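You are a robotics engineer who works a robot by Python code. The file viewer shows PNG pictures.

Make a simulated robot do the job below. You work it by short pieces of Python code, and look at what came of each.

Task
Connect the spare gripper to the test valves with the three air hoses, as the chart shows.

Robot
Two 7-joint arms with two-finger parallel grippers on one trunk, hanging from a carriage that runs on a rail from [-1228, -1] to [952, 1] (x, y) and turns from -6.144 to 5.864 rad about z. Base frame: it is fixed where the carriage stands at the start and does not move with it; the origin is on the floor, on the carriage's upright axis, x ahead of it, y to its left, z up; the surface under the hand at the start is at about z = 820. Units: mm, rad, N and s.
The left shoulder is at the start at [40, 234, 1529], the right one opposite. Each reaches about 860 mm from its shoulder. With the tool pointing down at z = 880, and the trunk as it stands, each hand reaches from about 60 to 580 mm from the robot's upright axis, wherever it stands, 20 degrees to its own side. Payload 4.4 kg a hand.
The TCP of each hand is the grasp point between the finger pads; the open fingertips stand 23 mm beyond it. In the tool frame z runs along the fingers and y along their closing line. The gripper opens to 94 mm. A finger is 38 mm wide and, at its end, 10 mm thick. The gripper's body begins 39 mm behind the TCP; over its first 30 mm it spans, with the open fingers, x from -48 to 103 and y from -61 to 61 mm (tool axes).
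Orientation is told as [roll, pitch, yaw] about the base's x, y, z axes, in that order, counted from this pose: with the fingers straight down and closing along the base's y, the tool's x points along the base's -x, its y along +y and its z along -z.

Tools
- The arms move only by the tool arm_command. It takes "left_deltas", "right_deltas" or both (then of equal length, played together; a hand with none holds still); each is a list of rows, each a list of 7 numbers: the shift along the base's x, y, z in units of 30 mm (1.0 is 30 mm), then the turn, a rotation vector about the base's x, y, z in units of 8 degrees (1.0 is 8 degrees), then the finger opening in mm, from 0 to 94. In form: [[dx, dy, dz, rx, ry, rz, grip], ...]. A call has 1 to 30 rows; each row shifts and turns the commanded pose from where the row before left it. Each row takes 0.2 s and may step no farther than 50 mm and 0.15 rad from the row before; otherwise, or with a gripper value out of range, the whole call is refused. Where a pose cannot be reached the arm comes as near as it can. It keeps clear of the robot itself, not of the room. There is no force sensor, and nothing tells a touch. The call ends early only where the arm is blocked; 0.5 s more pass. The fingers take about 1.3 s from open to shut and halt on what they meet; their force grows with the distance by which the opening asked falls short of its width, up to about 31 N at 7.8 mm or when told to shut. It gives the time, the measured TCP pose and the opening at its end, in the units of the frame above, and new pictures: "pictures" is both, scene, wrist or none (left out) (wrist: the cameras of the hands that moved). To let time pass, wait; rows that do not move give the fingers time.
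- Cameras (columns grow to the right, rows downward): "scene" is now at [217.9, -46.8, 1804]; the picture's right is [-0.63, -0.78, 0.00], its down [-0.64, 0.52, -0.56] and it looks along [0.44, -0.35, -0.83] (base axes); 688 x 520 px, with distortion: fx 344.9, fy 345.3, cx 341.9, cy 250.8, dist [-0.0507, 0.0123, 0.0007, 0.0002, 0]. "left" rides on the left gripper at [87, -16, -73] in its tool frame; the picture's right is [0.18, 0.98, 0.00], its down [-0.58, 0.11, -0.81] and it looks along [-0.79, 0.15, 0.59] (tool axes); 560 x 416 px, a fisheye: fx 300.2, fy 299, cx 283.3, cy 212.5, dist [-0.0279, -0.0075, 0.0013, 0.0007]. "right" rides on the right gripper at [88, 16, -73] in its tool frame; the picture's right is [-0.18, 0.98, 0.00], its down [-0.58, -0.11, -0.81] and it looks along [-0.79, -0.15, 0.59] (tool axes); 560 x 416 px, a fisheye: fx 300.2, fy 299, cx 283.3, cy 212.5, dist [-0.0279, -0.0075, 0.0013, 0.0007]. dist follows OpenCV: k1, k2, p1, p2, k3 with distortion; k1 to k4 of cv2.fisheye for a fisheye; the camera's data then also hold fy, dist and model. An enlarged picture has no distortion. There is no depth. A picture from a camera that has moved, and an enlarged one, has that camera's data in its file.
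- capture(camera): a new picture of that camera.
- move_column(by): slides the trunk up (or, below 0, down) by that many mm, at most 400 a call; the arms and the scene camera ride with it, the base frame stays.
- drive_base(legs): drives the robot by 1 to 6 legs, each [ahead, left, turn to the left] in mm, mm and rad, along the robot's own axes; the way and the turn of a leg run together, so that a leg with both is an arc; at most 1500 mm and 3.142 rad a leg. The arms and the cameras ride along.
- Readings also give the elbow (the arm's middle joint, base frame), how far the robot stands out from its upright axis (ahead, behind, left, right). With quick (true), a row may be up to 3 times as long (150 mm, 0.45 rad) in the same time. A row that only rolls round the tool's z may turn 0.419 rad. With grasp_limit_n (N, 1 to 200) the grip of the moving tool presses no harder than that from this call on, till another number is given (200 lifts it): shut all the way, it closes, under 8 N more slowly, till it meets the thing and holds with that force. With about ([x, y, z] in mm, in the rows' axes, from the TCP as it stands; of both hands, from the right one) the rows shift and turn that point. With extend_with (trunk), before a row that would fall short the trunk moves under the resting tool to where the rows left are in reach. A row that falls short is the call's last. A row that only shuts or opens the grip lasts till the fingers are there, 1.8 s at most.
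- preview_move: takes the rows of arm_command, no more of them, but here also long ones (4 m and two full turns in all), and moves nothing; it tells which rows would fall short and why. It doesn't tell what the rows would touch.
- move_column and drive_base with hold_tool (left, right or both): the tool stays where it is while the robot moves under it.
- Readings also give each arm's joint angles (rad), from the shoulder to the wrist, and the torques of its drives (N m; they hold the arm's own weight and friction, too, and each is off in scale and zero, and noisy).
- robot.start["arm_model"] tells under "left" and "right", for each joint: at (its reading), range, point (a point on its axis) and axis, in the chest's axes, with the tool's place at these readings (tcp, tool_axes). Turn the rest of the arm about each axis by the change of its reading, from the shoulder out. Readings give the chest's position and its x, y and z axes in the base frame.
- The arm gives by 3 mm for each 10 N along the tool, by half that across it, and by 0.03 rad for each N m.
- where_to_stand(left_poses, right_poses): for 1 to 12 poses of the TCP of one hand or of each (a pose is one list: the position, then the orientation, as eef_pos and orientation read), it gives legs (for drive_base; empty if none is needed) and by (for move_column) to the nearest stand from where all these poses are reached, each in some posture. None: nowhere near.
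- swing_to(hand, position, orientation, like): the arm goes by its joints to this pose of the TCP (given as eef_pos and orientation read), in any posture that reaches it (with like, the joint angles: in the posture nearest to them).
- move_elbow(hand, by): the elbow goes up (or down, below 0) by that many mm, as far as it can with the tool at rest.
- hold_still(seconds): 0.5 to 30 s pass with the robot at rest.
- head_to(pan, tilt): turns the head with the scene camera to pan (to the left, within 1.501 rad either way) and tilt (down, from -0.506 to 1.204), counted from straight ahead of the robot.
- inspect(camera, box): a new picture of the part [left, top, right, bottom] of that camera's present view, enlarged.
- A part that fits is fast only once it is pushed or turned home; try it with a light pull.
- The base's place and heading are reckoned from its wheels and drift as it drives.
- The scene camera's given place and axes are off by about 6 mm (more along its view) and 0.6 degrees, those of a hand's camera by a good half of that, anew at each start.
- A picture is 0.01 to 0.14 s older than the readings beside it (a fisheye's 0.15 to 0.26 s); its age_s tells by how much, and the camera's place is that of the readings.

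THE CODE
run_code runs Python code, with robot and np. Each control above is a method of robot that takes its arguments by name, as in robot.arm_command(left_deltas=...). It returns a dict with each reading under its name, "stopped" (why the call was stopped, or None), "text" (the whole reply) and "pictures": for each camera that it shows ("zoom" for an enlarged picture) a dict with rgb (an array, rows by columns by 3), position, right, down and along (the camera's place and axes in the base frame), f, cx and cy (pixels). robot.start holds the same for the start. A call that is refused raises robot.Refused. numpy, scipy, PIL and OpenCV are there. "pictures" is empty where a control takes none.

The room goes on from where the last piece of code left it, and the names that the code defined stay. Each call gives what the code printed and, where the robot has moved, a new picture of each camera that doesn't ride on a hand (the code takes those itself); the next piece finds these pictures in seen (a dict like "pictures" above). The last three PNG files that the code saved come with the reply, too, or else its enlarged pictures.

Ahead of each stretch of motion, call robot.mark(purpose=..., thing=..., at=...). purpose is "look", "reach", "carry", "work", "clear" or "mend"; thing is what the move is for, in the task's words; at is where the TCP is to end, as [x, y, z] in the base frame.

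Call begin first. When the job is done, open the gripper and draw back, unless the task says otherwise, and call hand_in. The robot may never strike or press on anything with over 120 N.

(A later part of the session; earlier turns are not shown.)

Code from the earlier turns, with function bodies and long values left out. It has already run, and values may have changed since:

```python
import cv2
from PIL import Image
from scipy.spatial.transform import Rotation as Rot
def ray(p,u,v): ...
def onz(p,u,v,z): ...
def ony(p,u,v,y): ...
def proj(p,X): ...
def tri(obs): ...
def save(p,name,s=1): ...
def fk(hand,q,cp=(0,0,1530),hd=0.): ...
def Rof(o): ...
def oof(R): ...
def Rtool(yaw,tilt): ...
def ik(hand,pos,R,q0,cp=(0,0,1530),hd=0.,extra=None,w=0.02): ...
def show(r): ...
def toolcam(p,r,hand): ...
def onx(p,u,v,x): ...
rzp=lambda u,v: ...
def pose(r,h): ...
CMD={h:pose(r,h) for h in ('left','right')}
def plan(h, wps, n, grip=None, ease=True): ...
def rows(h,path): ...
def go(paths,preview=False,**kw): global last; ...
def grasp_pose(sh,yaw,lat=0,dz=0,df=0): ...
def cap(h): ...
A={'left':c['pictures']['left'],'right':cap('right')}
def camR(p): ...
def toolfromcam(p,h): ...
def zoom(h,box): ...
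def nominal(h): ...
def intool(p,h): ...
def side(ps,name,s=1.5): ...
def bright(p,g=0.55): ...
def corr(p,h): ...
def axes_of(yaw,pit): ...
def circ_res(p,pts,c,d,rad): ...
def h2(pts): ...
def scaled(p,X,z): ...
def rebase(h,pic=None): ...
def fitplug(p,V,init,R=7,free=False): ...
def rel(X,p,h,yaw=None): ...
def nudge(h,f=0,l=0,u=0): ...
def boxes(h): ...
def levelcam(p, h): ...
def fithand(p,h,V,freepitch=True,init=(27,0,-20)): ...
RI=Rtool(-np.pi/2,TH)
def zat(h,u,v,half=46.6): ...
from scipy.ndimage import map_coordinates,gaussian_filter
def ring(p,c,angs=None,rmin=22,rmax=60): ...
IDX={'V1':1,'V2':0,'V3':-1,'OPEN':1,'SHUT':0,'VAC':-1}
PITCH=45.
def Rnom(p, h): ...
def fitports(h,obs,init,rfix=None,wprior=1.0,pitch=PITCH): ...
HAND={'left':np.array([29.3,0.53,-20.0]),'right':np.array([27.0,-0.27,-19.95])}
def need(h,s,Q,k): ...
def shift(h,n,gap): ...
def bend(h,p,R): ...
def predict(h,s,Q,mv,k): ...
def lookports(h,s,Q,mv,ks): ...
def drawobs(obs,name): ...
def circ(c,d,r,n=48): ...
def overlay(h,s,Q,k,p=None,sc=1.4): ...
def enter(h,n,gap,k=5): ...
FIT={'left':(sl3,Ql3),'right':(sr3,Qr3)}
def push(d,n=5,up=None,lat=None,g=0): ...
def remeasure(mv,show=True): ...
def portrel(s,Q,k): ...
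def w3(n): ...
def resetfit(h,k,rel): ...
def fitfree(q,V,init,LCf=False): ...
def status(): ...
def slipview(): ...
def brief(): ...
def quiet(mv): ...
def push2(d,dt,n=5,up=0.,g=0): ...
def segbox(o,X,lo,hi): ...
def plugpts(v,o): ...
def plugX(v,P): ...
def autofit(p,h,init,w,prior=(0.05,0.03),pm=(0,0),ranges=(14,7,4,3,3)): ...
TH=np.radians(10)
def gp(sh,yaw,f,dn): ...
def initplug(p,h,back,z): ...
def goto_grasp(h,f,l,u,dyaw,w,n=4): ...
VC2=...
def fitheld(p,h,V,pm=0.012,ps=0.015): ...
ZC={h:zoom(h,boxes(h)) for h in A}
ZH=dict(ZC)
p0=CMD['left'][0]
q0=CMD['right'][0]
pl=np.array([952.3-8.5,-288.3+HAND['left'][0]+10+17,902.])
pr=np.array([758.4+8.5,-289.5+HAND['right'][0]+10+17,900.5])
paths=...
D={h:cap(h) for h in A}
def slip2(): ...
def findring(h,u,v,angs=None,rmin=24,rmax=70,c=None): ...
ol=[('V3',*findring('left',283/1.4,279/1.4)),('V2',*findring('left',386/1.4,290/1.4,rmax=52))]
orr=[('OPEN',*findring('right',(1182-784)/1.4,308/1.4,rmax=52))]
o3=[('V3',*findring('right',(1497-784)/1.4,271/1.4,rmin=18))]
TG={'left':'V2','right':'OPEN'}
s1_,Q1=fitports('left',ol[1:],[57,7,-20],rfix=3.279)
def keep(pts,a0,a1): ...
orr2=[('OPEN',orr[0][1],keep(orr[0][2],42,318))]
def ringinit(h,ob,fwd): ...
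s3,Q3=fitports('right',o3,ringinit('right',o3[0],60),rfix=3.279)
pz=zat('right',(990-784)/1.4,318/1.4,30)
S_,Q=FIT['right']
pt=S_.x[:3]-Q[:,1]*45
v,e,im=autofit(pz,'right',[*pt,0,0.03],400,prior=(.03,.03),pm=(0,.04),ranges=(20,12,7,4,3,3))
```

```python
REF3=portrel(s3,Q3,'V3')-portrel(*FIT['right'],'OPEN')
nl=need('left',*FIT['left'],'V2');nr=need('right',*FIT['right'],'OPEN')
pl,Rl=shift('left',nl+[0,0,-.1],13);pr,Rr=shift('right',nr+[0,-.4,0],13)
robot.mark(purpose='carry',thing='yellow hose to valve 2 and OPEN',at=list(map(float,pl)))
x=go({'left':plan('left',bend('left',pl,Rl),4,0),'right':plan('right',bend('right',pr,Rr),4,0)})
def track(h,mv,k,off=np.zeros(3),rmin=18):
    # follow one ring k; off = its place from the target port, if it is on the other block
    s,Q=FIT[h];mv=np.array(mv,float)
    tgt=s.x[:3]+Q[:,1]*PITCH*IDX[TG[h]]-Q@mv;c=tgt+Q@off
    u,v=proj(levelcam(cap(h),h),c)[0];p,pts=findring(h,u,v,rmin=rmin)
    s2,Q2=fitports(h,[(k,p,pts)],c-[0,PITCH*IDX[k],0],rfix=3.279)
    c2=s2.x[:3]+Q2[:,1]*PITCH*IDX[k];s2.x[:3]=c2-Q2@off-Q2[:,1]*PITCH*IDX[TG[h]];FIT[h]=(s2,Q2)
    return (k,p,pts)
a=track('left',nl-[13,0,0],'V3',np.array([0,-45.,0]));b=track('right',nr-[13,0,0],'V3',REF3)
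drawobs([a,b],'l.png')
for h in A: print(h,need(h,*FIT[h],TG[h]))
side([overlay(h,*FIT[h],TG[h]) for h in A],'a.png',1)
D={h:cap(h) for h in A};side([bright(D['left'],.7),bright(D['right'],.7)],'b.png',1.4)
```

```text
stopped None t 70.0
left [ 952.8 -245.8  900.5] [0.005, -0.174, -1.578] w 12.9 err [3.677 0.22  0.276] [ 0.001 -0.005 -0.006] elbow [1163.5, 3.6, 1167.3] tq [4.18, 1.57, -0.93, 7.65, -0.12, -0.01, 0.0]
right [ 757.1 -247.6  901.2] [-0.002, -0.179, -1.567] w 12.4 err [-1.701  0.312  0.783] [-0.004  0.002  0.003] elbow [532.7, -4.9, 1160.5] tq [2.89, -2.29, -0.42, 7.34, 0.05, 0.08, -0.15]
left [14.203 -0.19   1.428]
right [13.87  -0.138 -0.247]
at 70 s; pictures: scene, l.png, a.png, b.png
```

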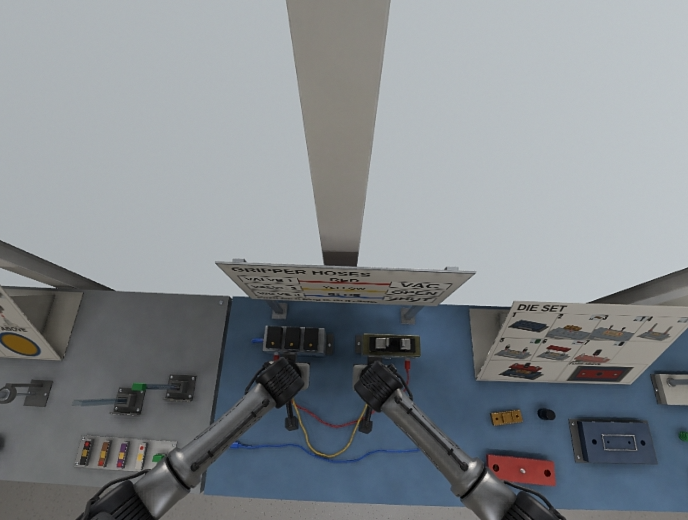

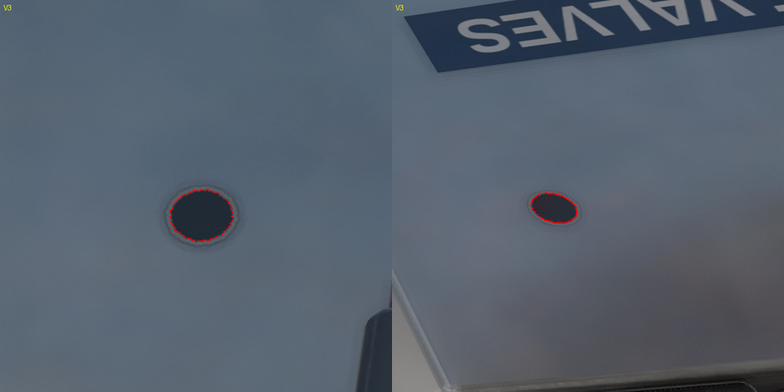

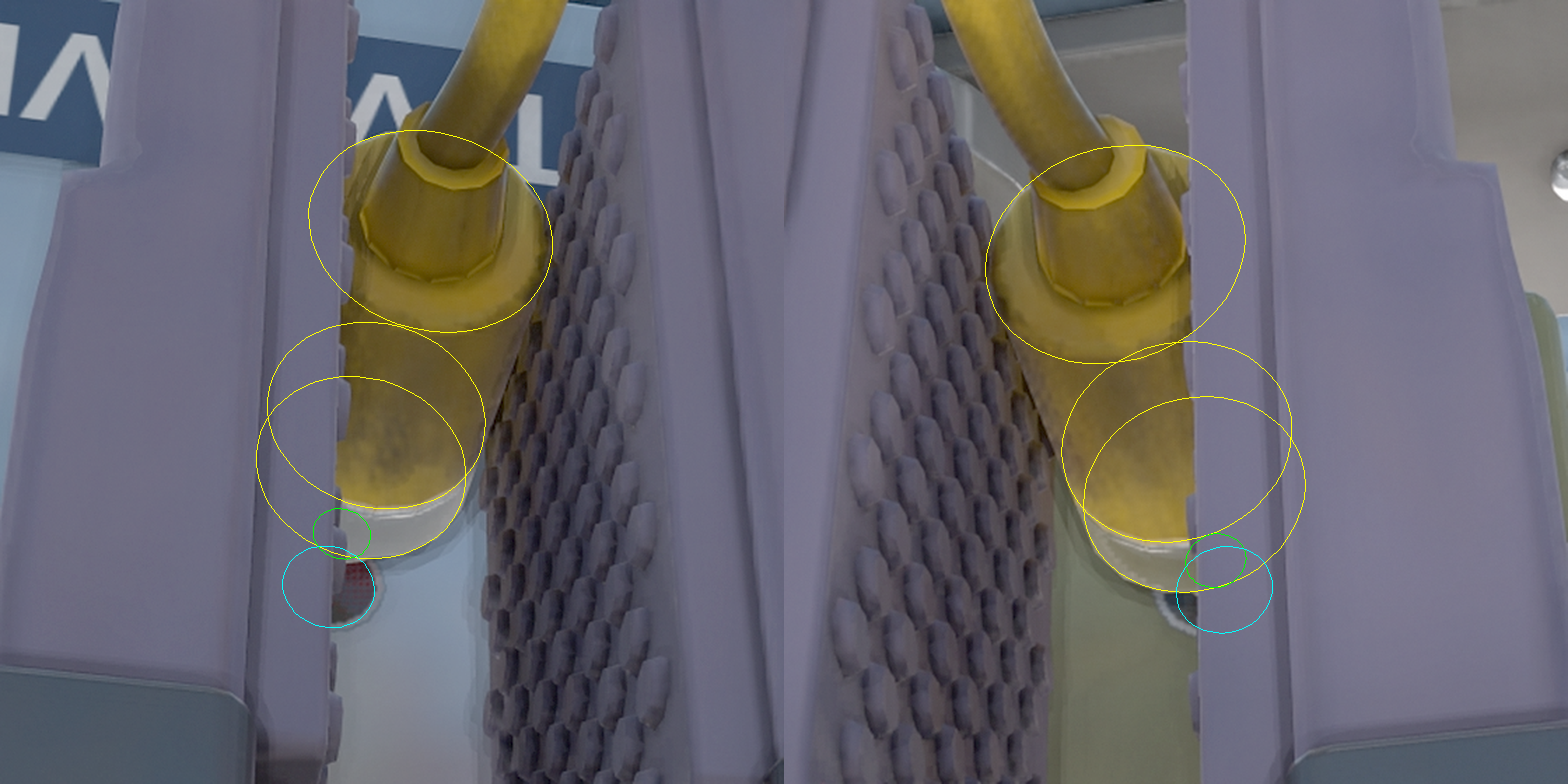

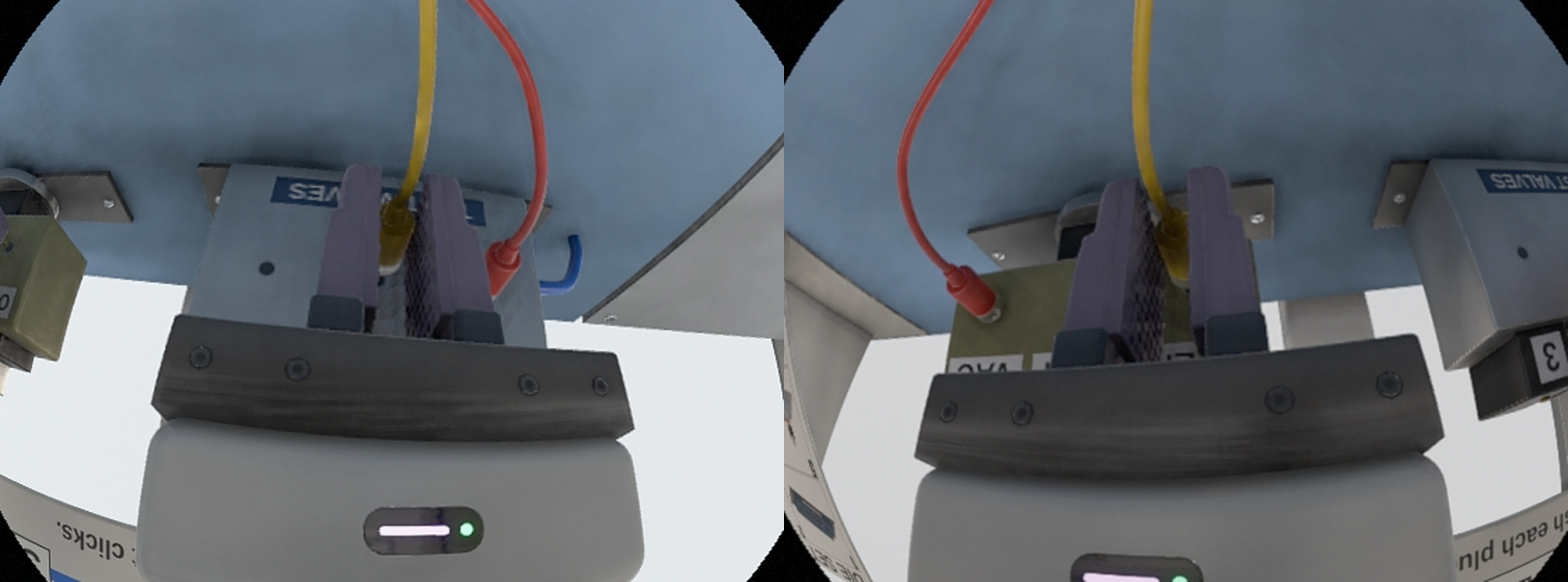

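```python
nl=np.array([14.2,-.15,1.0]);nr=np.array([13.9,-.9,-.3])
base={h:(portrel(*FIT[h],TG[h]),np.array(x[h+'_joint torques']),CMD[h][0].copy()) for h in A}
def enter2(h,n,gap,dt,k=7):
    p,R=shift(h,n,gap);p0=CMD[h][0];out=[]
    for i in range(1,k+1):
        m=p0+(p-p0)*min(1,i/1.);m[1]=p0[1]+(p[1]-p0[1])*(i/k)**1.35;out.append((m,Rot.from_rotvec([-dt*max(0,(i-k/2)/(k/2)),0,0]).as_matrix()@R,0))
    return out
paths={'left':enter2('left',nl,-1,.007),'right':enter2('right',nr,-1,.007)}
robot.mark(purpose='work',thing='yellow hose plugs into valve 2 and OPEN',at=list(map(float,paths['left'][-1][0])))
x=go(paths)
OFFS={'left':('V3',np.array([0,-45.,0])),'right':('V3',REF3)}
def upd(mv):
    for h,m in mv.items(): track(h,m if not np.isscalar(m) else [m,0,0],*OFFS[h]);print(h,'need',need(h,*FIT[h],TG[h]))
    brief()
upd({'left':nl-[5.5,0,0],'right':nr-[5.5,0,0]});slip2();side([overlay(h,*FIT[h],TG[h]) for h in A],'a.png',1)
```

```text
stopped None t 71.6
left [ 951.9 -255.6  900.6] [0.005, -0.17, -1.573] w 12.9 err [ 2.927  5.62  -0.624] [ 0.012 -0.005 -0.001] elbow [1160.8, -1.8, 1165.8] tq [8.95, 0.33, 0.83, 8.51, -0.52, 0.89, -0.1]
right [ 756.3 -254.9  901. ] [0.001, -0.172, -1.567] w 12.4 err [-1.601  7.912  0.883] [ 0.01  -0.001  0.004] elbow [534.4, -9.5, 1158.9] tq [10.27, -1.46, 2.82, 6.85, -1.34, 1.31, -0.15]
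left need [ 5.92  -0.118  1.039]
Traceback (most recent call last):
  File "code64", line 11, in track
    u,v=proj(levelcam(cap(h),h),c)[0];p,pts=findring(h,u,v,rmin=rmin)
                                            ~~~~~~~~^^^^^^^^^^^^^^^^^
  File "code62", line 3, in findring
    p=zat(h,u,v,30)
  File "code29", line 3, in zat
    return zoom(h,[u-half,v-half*.742,u+half,v+half*.742])
  File "code19", line 10, in zoom
    def zoom(h,box): return robot.inspect(camera=h,box=[int(round(b)) for b in box])['pictures']['zoom']
                            ~~~~~~~~~~~~~^^^^^^^^^^^^^^^^^^^^^^^^^^^^^^^^^^^^^^^^^^^
Refused: 564 is not a number from 0 to 560
at 72 s; pictures: scene, 396_zoom.png
```

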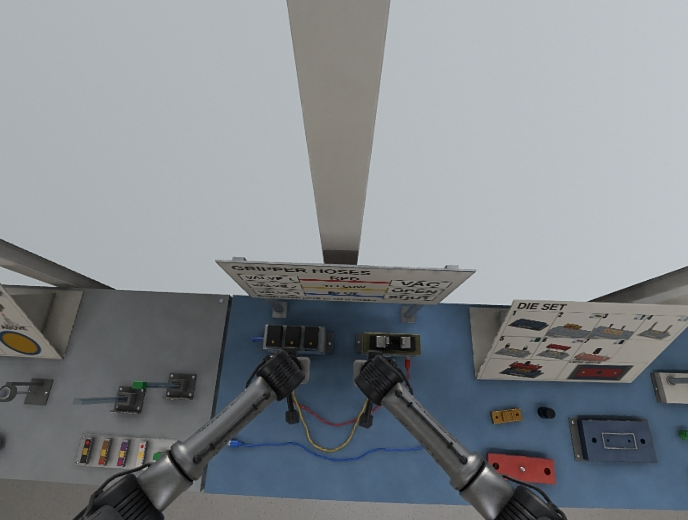

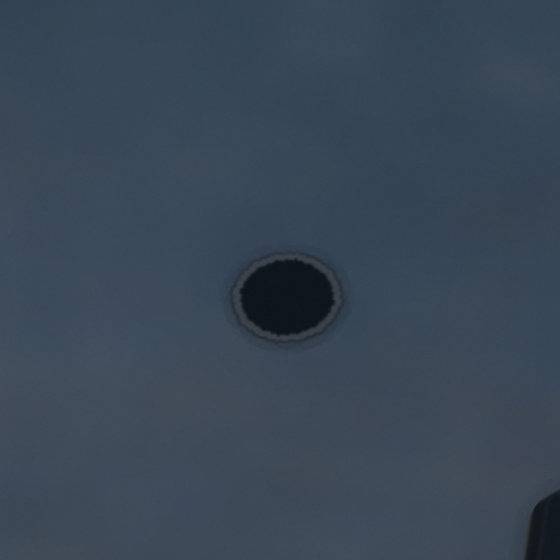

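```python
def zat(h,u,v,half=30):
    half=min(half,559-u,u-1);return zoom(h,[u-half,v-half*.742,u+half,v+half*.742])
upd({'left':0,'right':nr-[5.5,0,0]});slip2();side([overlay(h,*FIT[h],TG[h]) for h in A],'a.png',1)
```

```text
left need [ 5.765 -0.096  1.117]
right need [5.955 0.103 0.131]
   left cmd 15.2 port in hand [ 35.639   0.579 -19.488] F1 7.3 Fw 5.5 pitch -0.17
   right cmd 14.9 port in hand [ 37.584  -0.225 -19.92 ] F1 11.4 Fw 10.3 pitch -0.172
at 72 s; pictures: b.png, a.png
```

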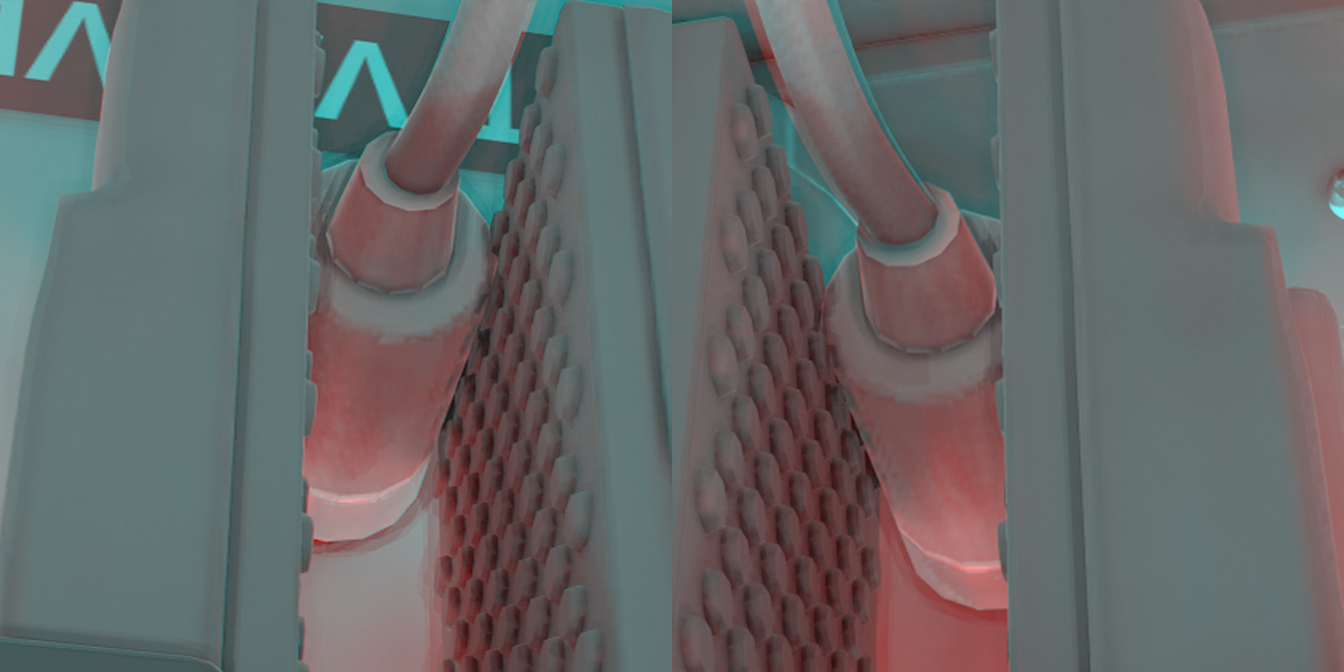

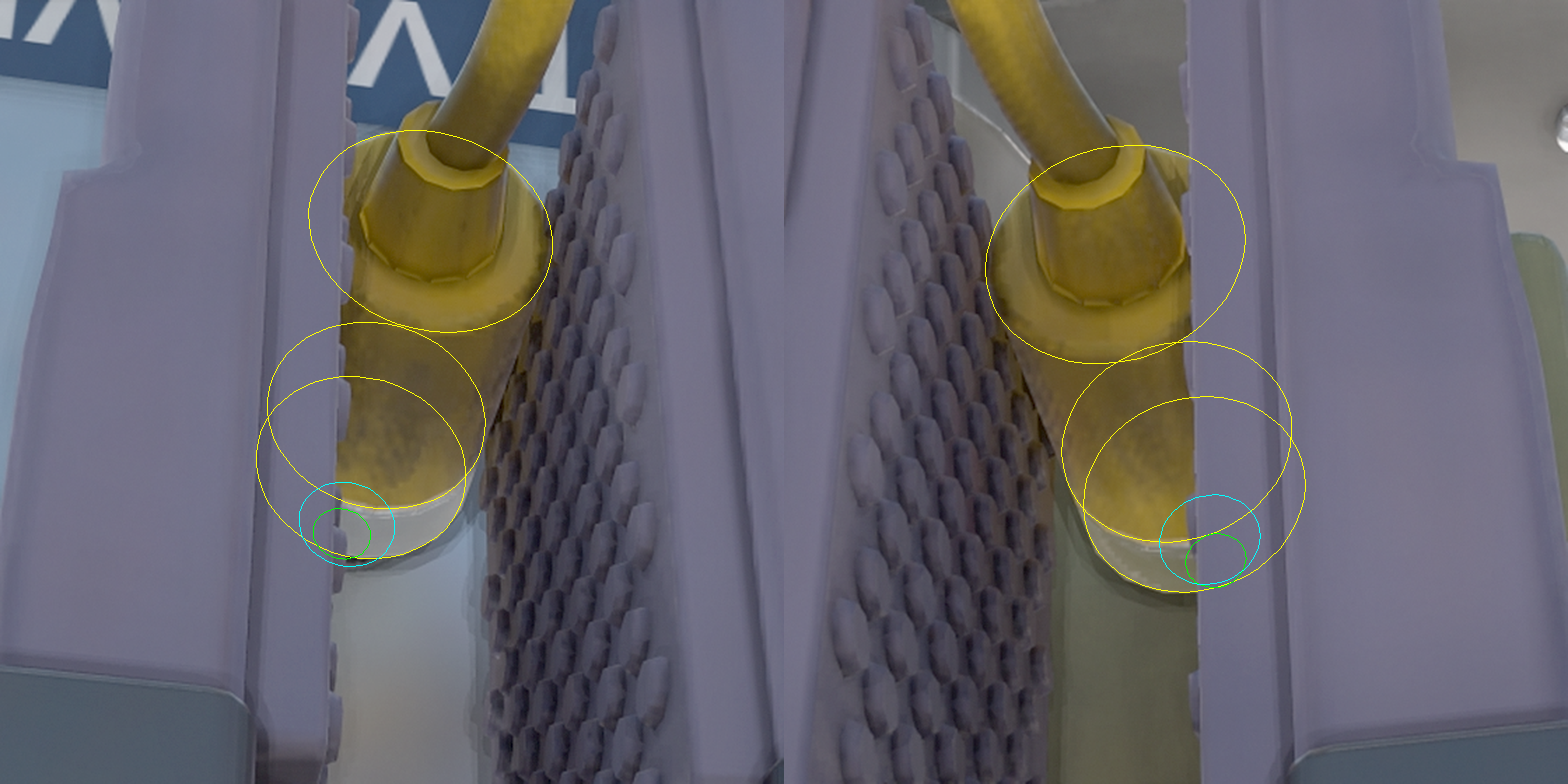

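```python
paths={**push2({'left':17},0.013,n=6,up=1.0),**push2({'right':16},0.013,n=6,up=.4)}
for h in paths: paths[h]+=[paths[h][-1]]
x=go(paths);upd({'left':6.3,'right':6});slip2()
```

```text
stopped None t 73.0
left [ 951.6 -262.6  900.6] [0.004, -0.168, -1.575] w 12.9 err [ 2.627 15.62  -1.624] [ 0.027 -0.004 -0.003] elbow [1161.2, -8.0, 1167.2] tq [15.76, 0.3, 3.93, 8.27, -1.71, 2.36, -0.12]
right [ 756.7 -260.1  900.5] [0.001, -0.162, -1.57] w 12.5 err [-1.201 18.712 -0.017] [ 0.033 -0.001  0.001] elbow [535.3, -19.1, 1159.7] tq [20.69, -1.57, 6.69, 8.54, -3.29, 3.25, -0.17]
left need [-1.243 -0.115  1.336]
right need [0.559 0.053 1.555]
   left cmd 32.2 port in hand [ 28.63    0.534 -19.329] F1 17.8 Fw 16.3 pitch -0.168
   right cmd 30.9 port in hand [ 32.164  -0.253 -18.517] F1 27.4 Fw 25.7 pitch -0.162
at 73 s; pictures: scene, b.png
```

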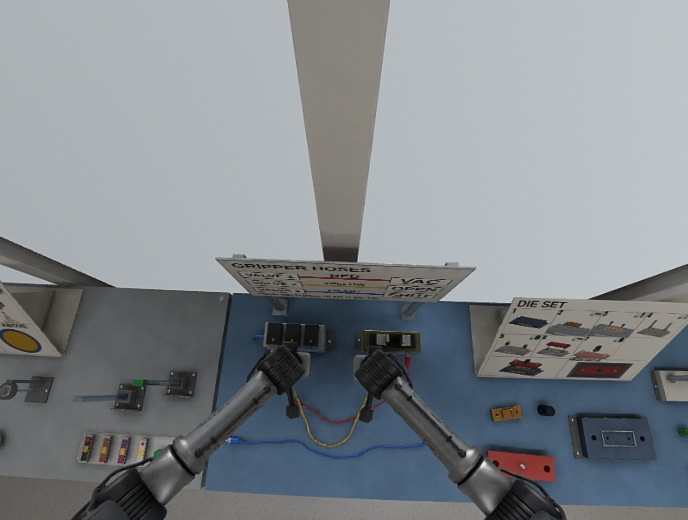

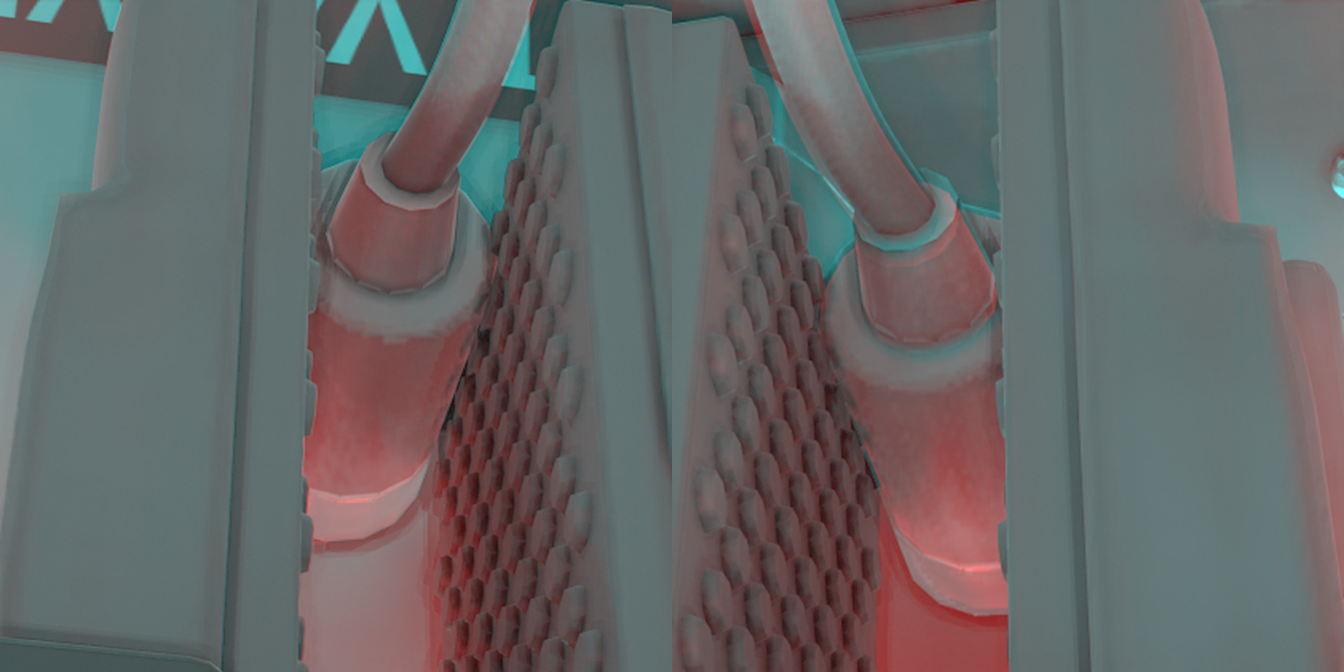

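```python
paths=push2({'right':-1},0.012,n=3,up=1.6);paths['right']+=[paths['right'][-1]]
x=go(paths);upd({'left':0,'right':[0,0,1]});upd({'left':0,'right':0});slip2()
```

```text
stopped None t 73.9
right [ 756.8 -260.   900.2] [-0.009, -0.171, -1.567] w 12.4 err [-1.101 17.812 -1.917] [0.036 0.009 0.002] elbow [538.2, -20.7, 1155.9] tq [19.73, -2.02, 6.06, 10.41, -3.36, 3.0, -0.15]
left need [-1.068 -0.181  1.342]
right need [ 0.229 -0.013  1.328]
   left cmd 32.2 port in hand [ 28.802   0.468 -19.324] F1 18.5 Fw 17.2 pitch -0.168
   right cmd 29.9 port in hand [ 31.846  -0.33  -18.752] F1 25.9 Fw 24.8 pitch -0.171
left need [-1.086 -0.179  1.346]
right need [ 0.249 -0.007  1.324]
   left cmd 32.2 port in hand [ 28.784   0.469 -19.32 ] F1 18.5 Fw 17.2 pitch -0.168
   right cmd 29.9 port in hand [ 31.866  -0.324 -18.755] F1 25.9 Fw 24.8 pitch -0.171
at 74 s; pictures: scene, b.png
```

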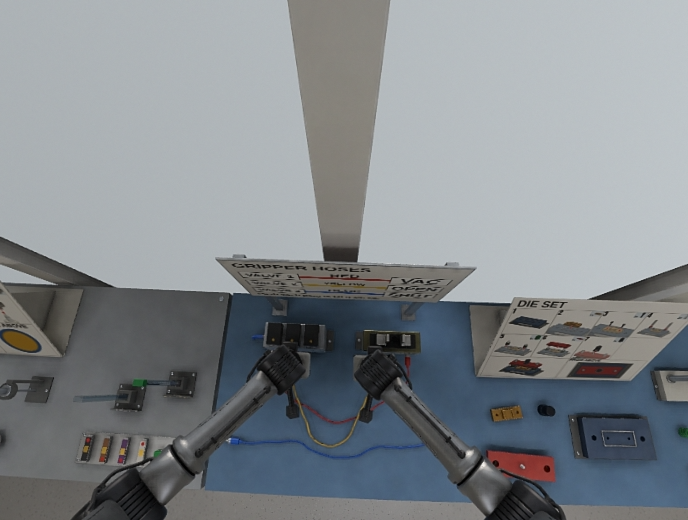

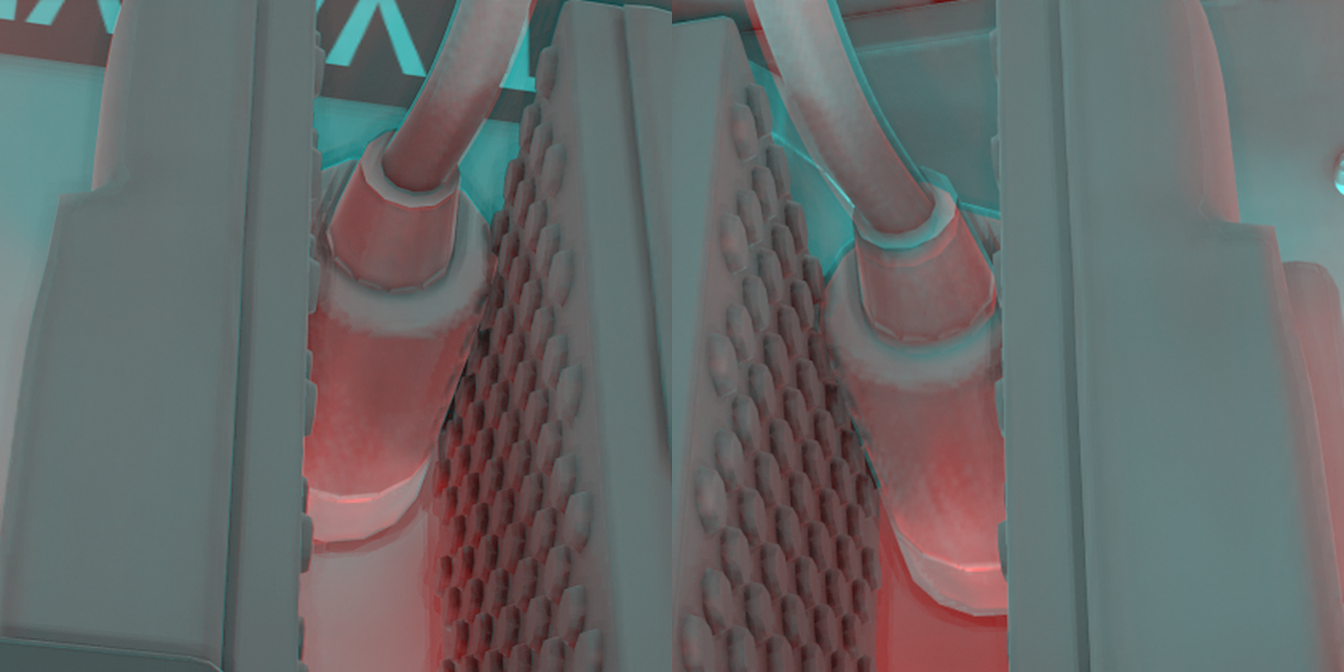

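```python
paths={**push2({'left':-20},-0.021,n=6,up=-1.2),**push2({'right':-19},-0.033,n=6,up=-2.0)}
for h in paths: paths[h]+=[paths[h][-1]]*2
x=go(paths);upd({'left':0,'right':0})
robot.mark(purpose='clear',thing='yellow hose plugs',at=list(map(float,CMD['left'][0])))
x=go({h:[(CMD[h][0],CMD[h][1],26)] for h in A});upd({'left':-2.5,'right':-2.5})
ZE={h:zoom(h,boxes(h)) for h in A};ims=[]
for h in A:
    S_,Q=FIT[h];pt=S_.x[:3]+Q[:,1]*PITCH*IDX[TG[h]]
    v,e,im=autofit(ZE[h],h,[pt[0]-1,pt[1],pt[2]-.4,0,0.04],26,prior=(.1,.1),pm=(0,.03),ranges=(18,12,7,4,3,3));ims.append(im);g=Q.T@(pt-v[:3]);print(h,v,e,'port-shoulder',g,'inv',g[0]+g[2]/.6)
side(ims,'a.png',1)
sA=robot.inspect(camera='scene',box=[210,390,350,490])['pictures']['zoom'];sB=robot.inspect(camera='scene',box=[340,390,480,490])['pictures']['zoom']
save(sA,'l.png',1.5);save(sB,'r.png',1.5)
```

```text
stopped None t 75.6
left [ 951.7 -262.5  900.4] [0.004, -0.176, -1.578] w 12.9 err [ 2.727 -4.28  -0.624] [-0.002 -0.004 -0.007] elbow [1161.8, -2.5, 1166.9] tq [3.05, 1.78, -1.55, 8.17, 0.19, -0.58, 0.02]
right [ 756.5 -259.8  900.1] [-0.001, -0.173, -1.563] w 12.4 err [-1.401 -0.988 -0.017] [0.001 0.001 0.008] elbow [532.3, -13.5, 1158.7] tq [4.66, -1.15, 0.84, 8.35, -0.78, 0.12, 0.03]
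left need [-1.107 -0.181  1.507]
right need [0.819 0.439 1.476]
   left cmd 12.2 port in hand [ 28.772   0.463 -19.152] F1 -1.7 Fw -3.7 pitch -0.176
   right cmd 10.9 port in hand [ 32.444   0.132 -18.601] F1 2.7 Fw 2.8 pitch -0.173
stopped None t 76.6
left [ 951.6 -257.5  901.2] [0.004, -0.176, -1.578] w 25.8 err [2.627 0.72  0.176] [-0.002 -0.004 -0.007] elbow [1156.4, 0.6, 1164.7] tq [4.3, 1.37, -0.92, 7.46, -0.13, 0.07, 0.02]
right [ 755.2 -259.7  900.5] [-0.001, -0.173, -1.563] w 26.4 err [-2.701 -0.888  0.383] [0.001 0.001 0.008] elbow [532.0, -15.2, 1160.1] tq [3.01, -2.22, 0.05, 7.08, -0.13, 0.14, -0.01]
left need [1.941 0.017 0.169]
right need [-128.033 -134.376   71.754]
   left cmd 12.2 port in hand [ 31.824   0.673 -20.479] F1 0.2 Fw 0.4 pitch -0.176
   right cmd 10.9 port in hand [ -97.821 -133.413   51.485] F1 0.2 Fw 0.9 pitch -0.173
left [ 31.719   0.793 -21.261   0.009   0.003] 0.9872989708701156 port-shoulder [ 0.108 -0.123  0.781] inv 1.4098552270256948
right [ -98.702 -132.847   51.007   -0.003    0.037] 2.362134476460144 port-shoulder [ 0.888 -0.559  0.475] inv 1.6799567992644449
at 77 s; pictures: scene, a.png, l.png, r.png
```

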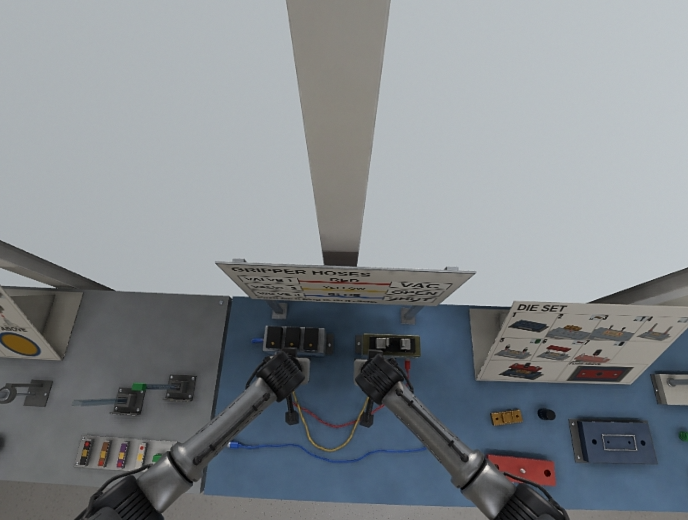

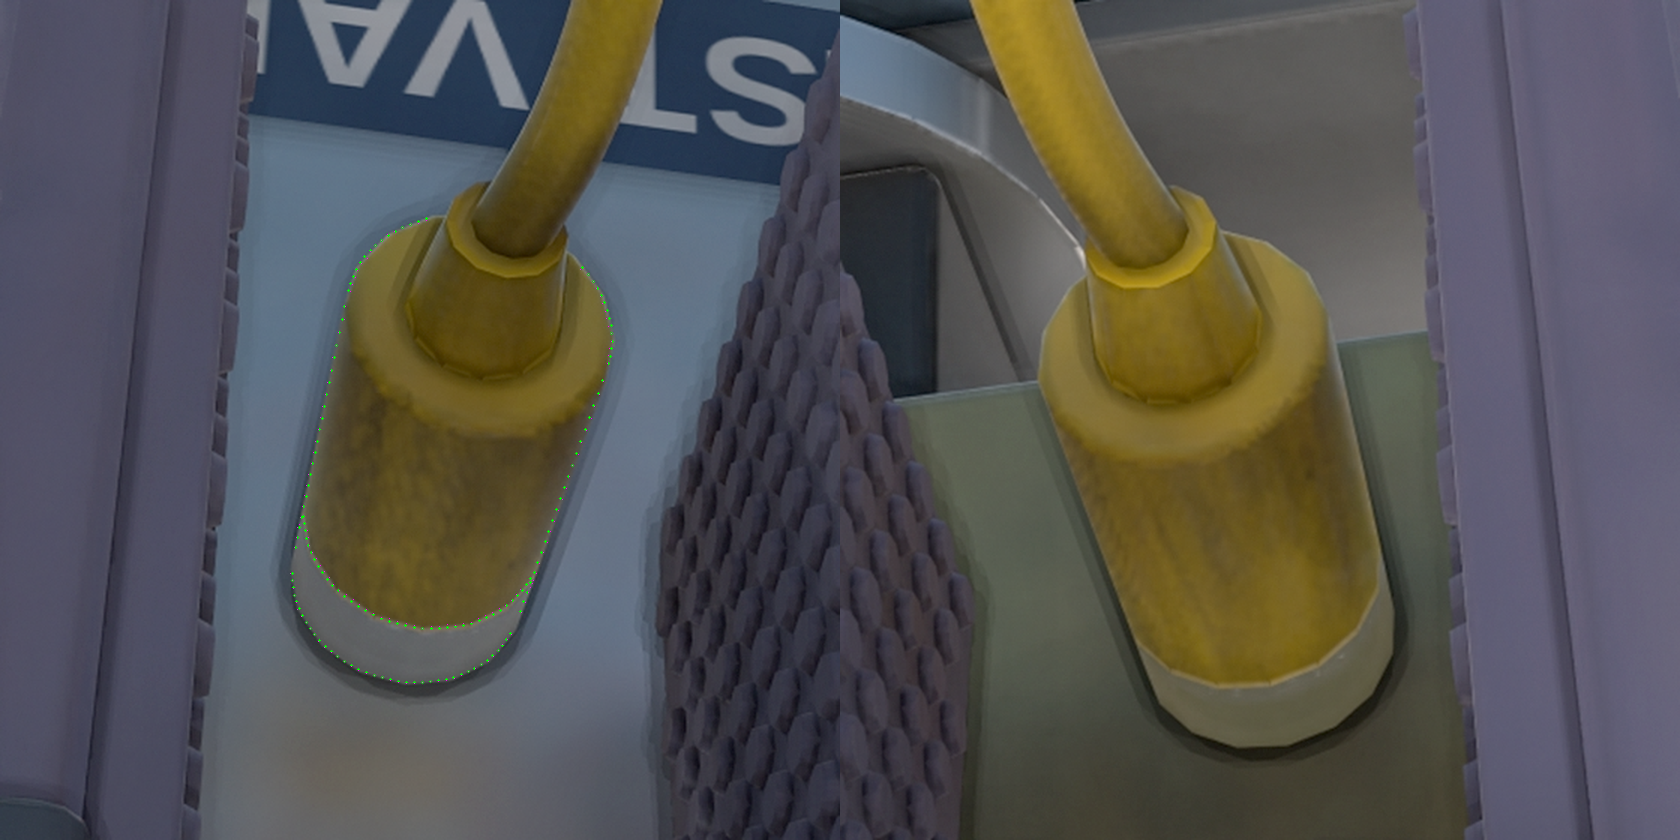

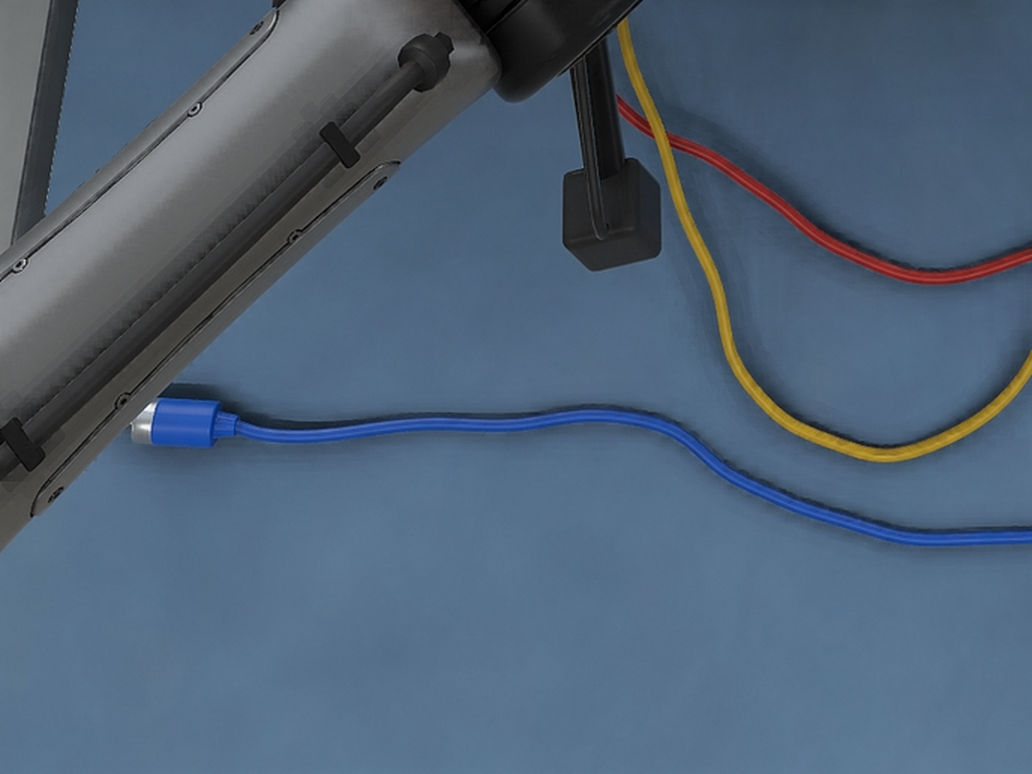

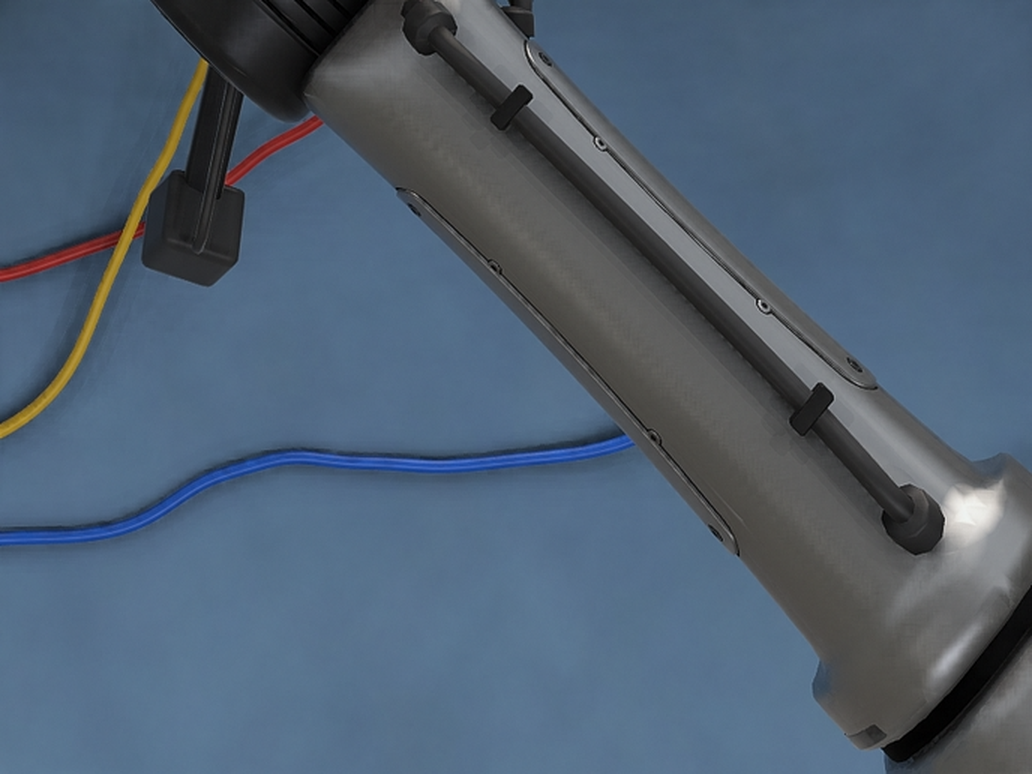

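```python
a=onz(sA,131/1.5,421/1.5,825);b=onz(sA,216/1.5,424/1.5,825);c=onz(sB,630/1.5,440/1.5,822);c2=onz(sB,560/1.5,455/1.5,822);print(a,b,c,c2)
for h in A: rebase(h)
yl=np.arctan2(*(a-b)[1::-1]);yr=np.radians(-165.)
dr_=axes_of(yr,0)[0]
pl,Rl=gp(a+[-4,-1,0],yl,30,48);pr,Rr=gp(c+dr_*42+[-2,-1,2],yr,34,48);print(yl,pl,pr)
p0=CMD['left'][0];q0=CMD['right'][0]
paths={'left':plan('left',[(.2,p0+[0,10,30],Rtool(-np.pi/2+.03,TH)),(.6,np.array([1005,-155,925]),Rtool(-.75,TH)),(1,pl,Rl)],20,[26]*6+[30]*14),
 'right':plan('right',[(.2,q0+[0,10,30],Rtool(-np.pi/2-.03,TH)),(.6,np.array([690,-165,925]),Rtool(-2.25,TH)),(1,pr,Rr)],20,[26]*6+[30]*14)}
go(paths,preview=True)
robot.mark(purpose='reach',thing='blue hose plugs',at=list(map(float,pl)))
x=go(paths)
Y={'left':zoom('left',[225,85,330,175]),'right':zoom('right',[240,85,345,175])}
side([cap('left'),cap('right')],'a.png',1.2)
side([Y['left'],Y['right']],'l.png',1.4)
v1=robot.inspect(camera='scene',box=[262,338,326,378])['pictures']['zoom'];v2=robot.inspect(camera='scene',box=[358,340,422,380])['pictures']['zoom']
side([v1,v2],'r.png',1.2)
```

```text
[1116.922  -62.331  825.   ] [1087.742  -62.616  825.   ] [618.561 -76.325 822.   ] [642.656 -70.862 822.   ]
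0.009771349540238906 [1082.923  -63.624  873.   ] [608.833 -79.396 872.   ]
left_deltas max step 20.528445835492885 0.12331480220957906
right_deltas max step 20.88349921671488 0.10123519779042124
every row is in reach
stopped None t 81.1
left [1084.4  -66.3  874.8] [-0.004, -0.167, 0.009] w 30.0 err [ 1.477 -2.676  1.8  ] [-0.004  0.007 -0.001] elbow [1107.7, 189.4, 1228.5] tq [-5.31, 2.97, -2.1, 6.54, -0.09, -0.25, -0.07]
right [609.5 -80.  872.3] [-0.008, -0.176, -2.881] w 29.4 err [ 0.667 -0.604  0.3  ] [ 0.007  0.003 -0.003] elbow [547.2, 172.0, 1230.0] tq [-7.37, 0.5, -1.37, 5.85, -0.21, 0.04, -0.04]
at 81 s; pictures: scene, a.png, l.png, r.png
```

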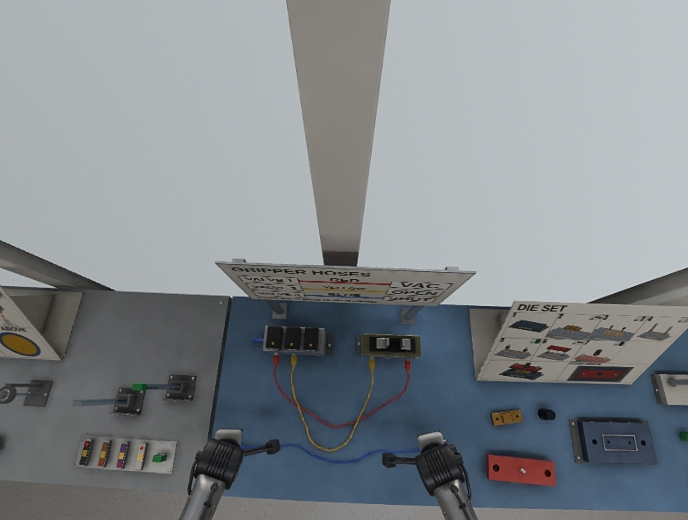

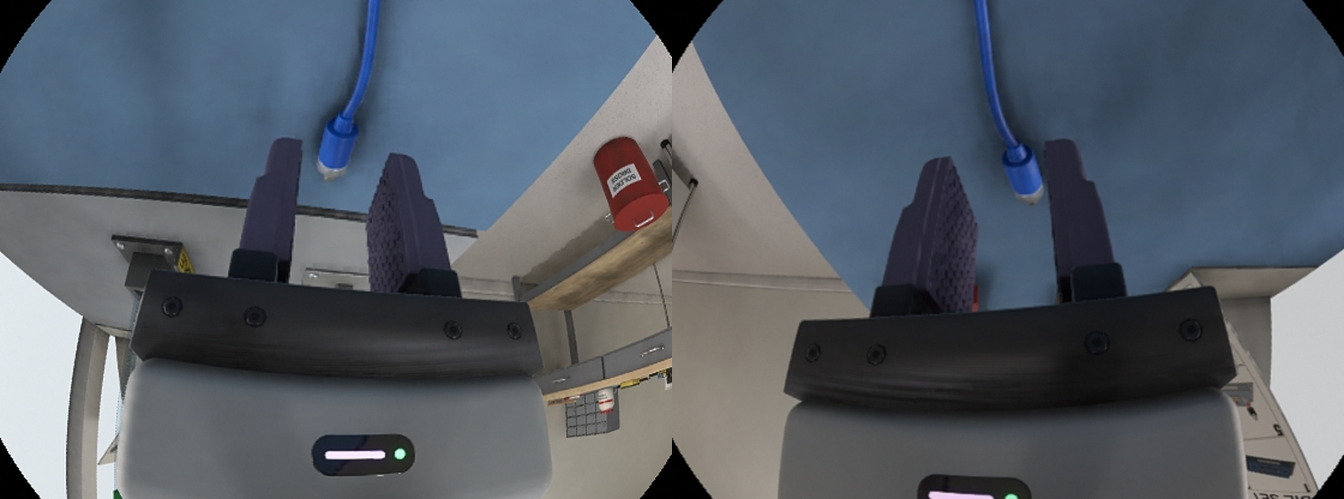

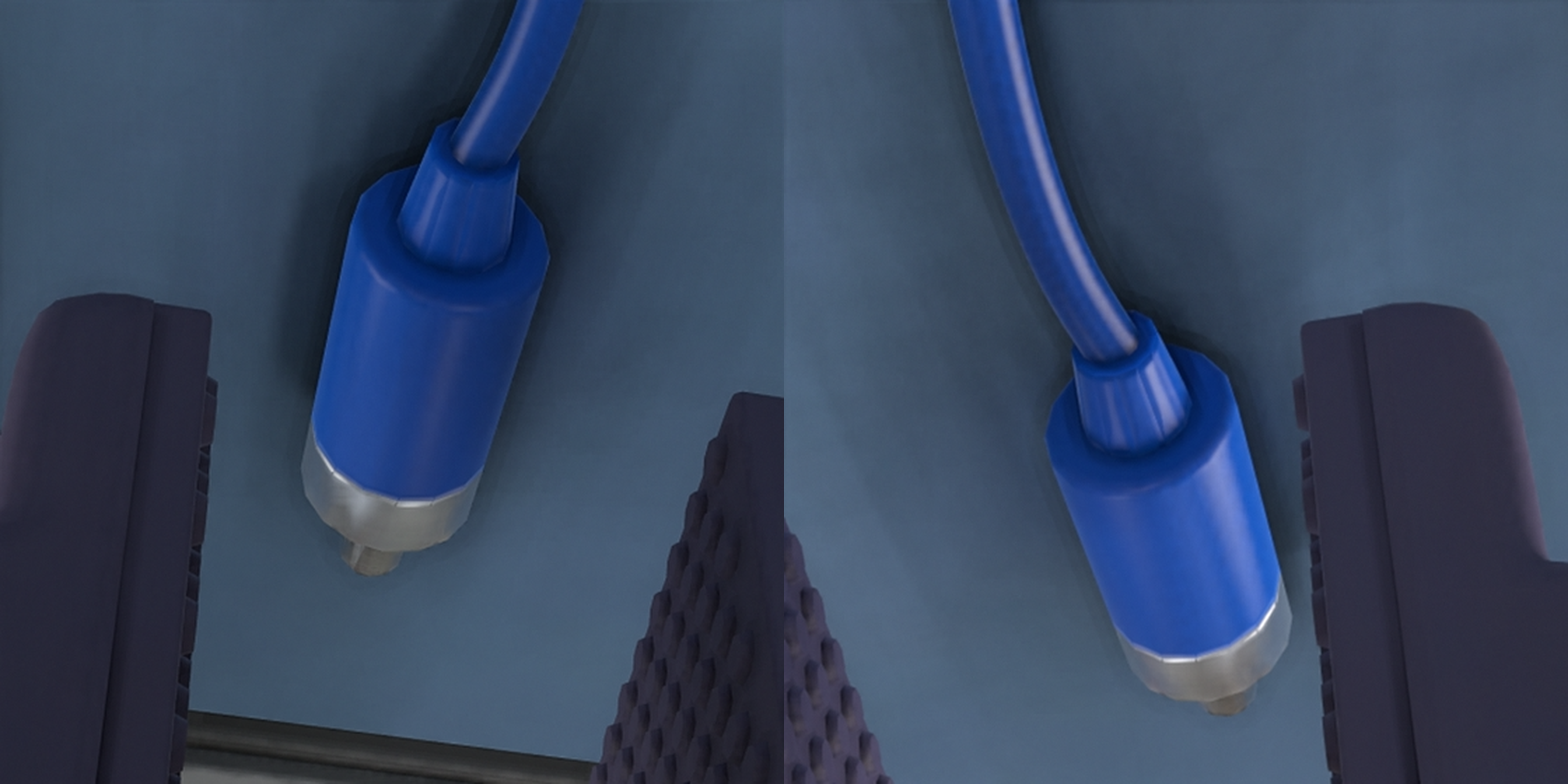

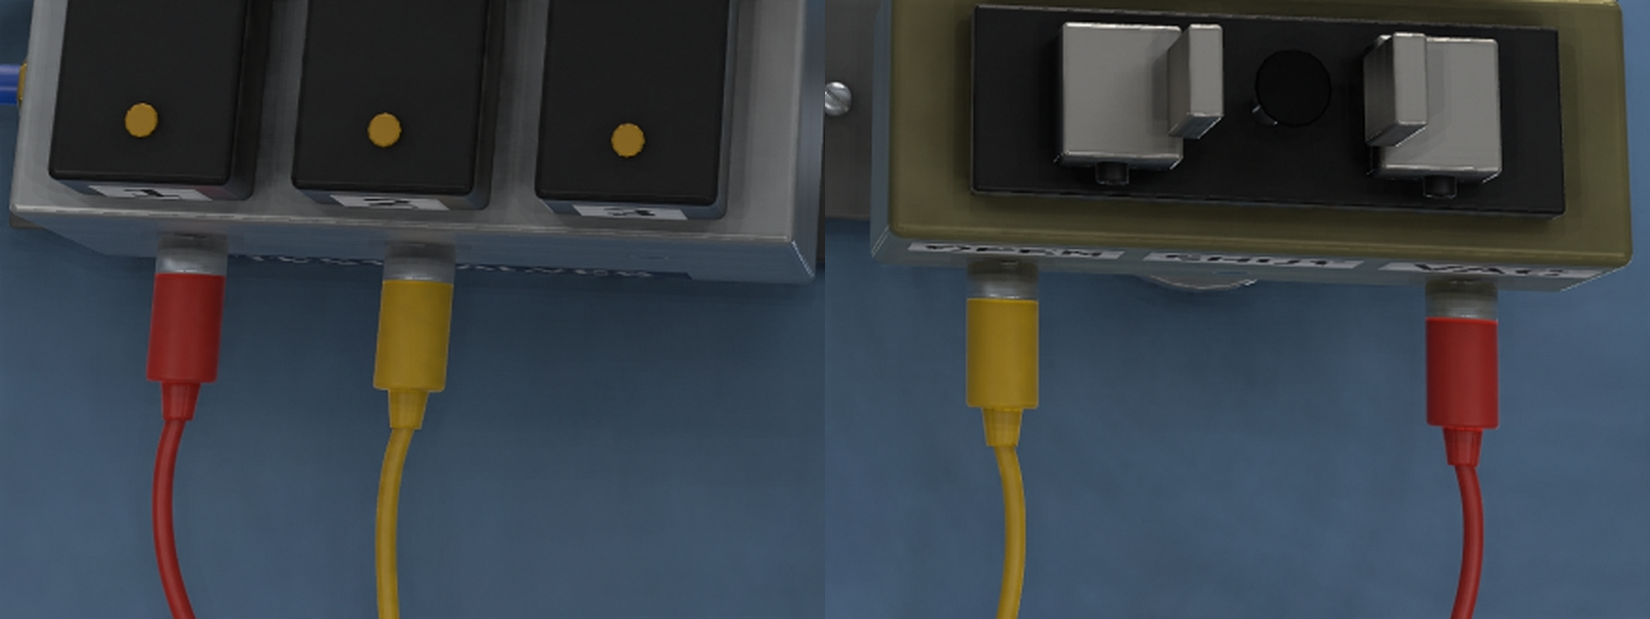

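```python
def ortho(p,x0,x1,y0,y1,z,s=12):
    xs=np.arange(x0,x1,-1/s);ys=np.arange(y0,y1,1/s);X,Yy=np.meshgrid(xs,ys)
    U=proj(p,np.stack([X.ravel(),Yy.ravel(),np.full(X.size,z)],1)).reshape(*X.shape,2).astype(np.float32)
    return cv2.remap(p['rgb'],U[...,0],U[...,1],cv2.INTER_CUBIC)
def topview(name='r.png'):
    v1=robot.inspect(camera='scene',box=[262,338,326,378])['pictures']['zoom'];v2=robot.inspect(camera='scene',box=[358,340,422,380])['pictures']['zoom']
    a=ortho(v1,1020,898,-296,-252,880);b=ortho(v2,778,656,-296,-252,880)
    im=Image.fromarray((255*(np.vstack([a,b])/255.)**.6).astype(np.uint8));im.save(name)
    for img,x0,xs in((a,1020,(1004.5,959.5,914.5)),(b,778,(762.5,717.5,672.5))):
        for xc in xs:
            c=int((x0-xc)*12);st=img[:,c-66:c+66].astype(float);st=np.concatenate([st[:,:14],st[:,-14:]],1).mean(1)
            g=np.linalg.norm(np.gradient(gaussian_filter(st,(2,0)),axis=0),axis=1);ys=-296+np.arange(len(g))/12
            e=[ys[(ys>lo)&(ys<hi)][g[(ys>lo)&(ys<hi)].argmax()] for lo,hi in((-284,-277),(-266,-256))];print(xc,np.round(e,2))
topview()
YV={};ims=[]
for h,b in(('left',(452/1.4,237/1.4)),('right',((1142-784)/1.4,418/1.4))):
    v,e,im=autofit(Y[h],h,initplug(Y[h],h,b,-47.5),30,prior=(.2,.004),pm=(0,0.008));YV[h]=v;ims.append(im);print(h,v,e)
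side(ims,'a.png',1)
```

```text
1004.5 [-280.67 -260.42]
959.5 [-281.17 -260.5 ]
914.5 [-283.92 -256.83]
762.5 [-281.   -260.67]
717.5 [-283.92 -257.58]
672.5 [-281.   -260.75]
left [ 23.523  -0.09  -47.7    -0.008  -0.017] 0.2717309555700851
right [ 39.938   4.114 -47.052   0.046  -0.015] 0.5116322366396537
at 81 s; pictures: r.png, a.png
```

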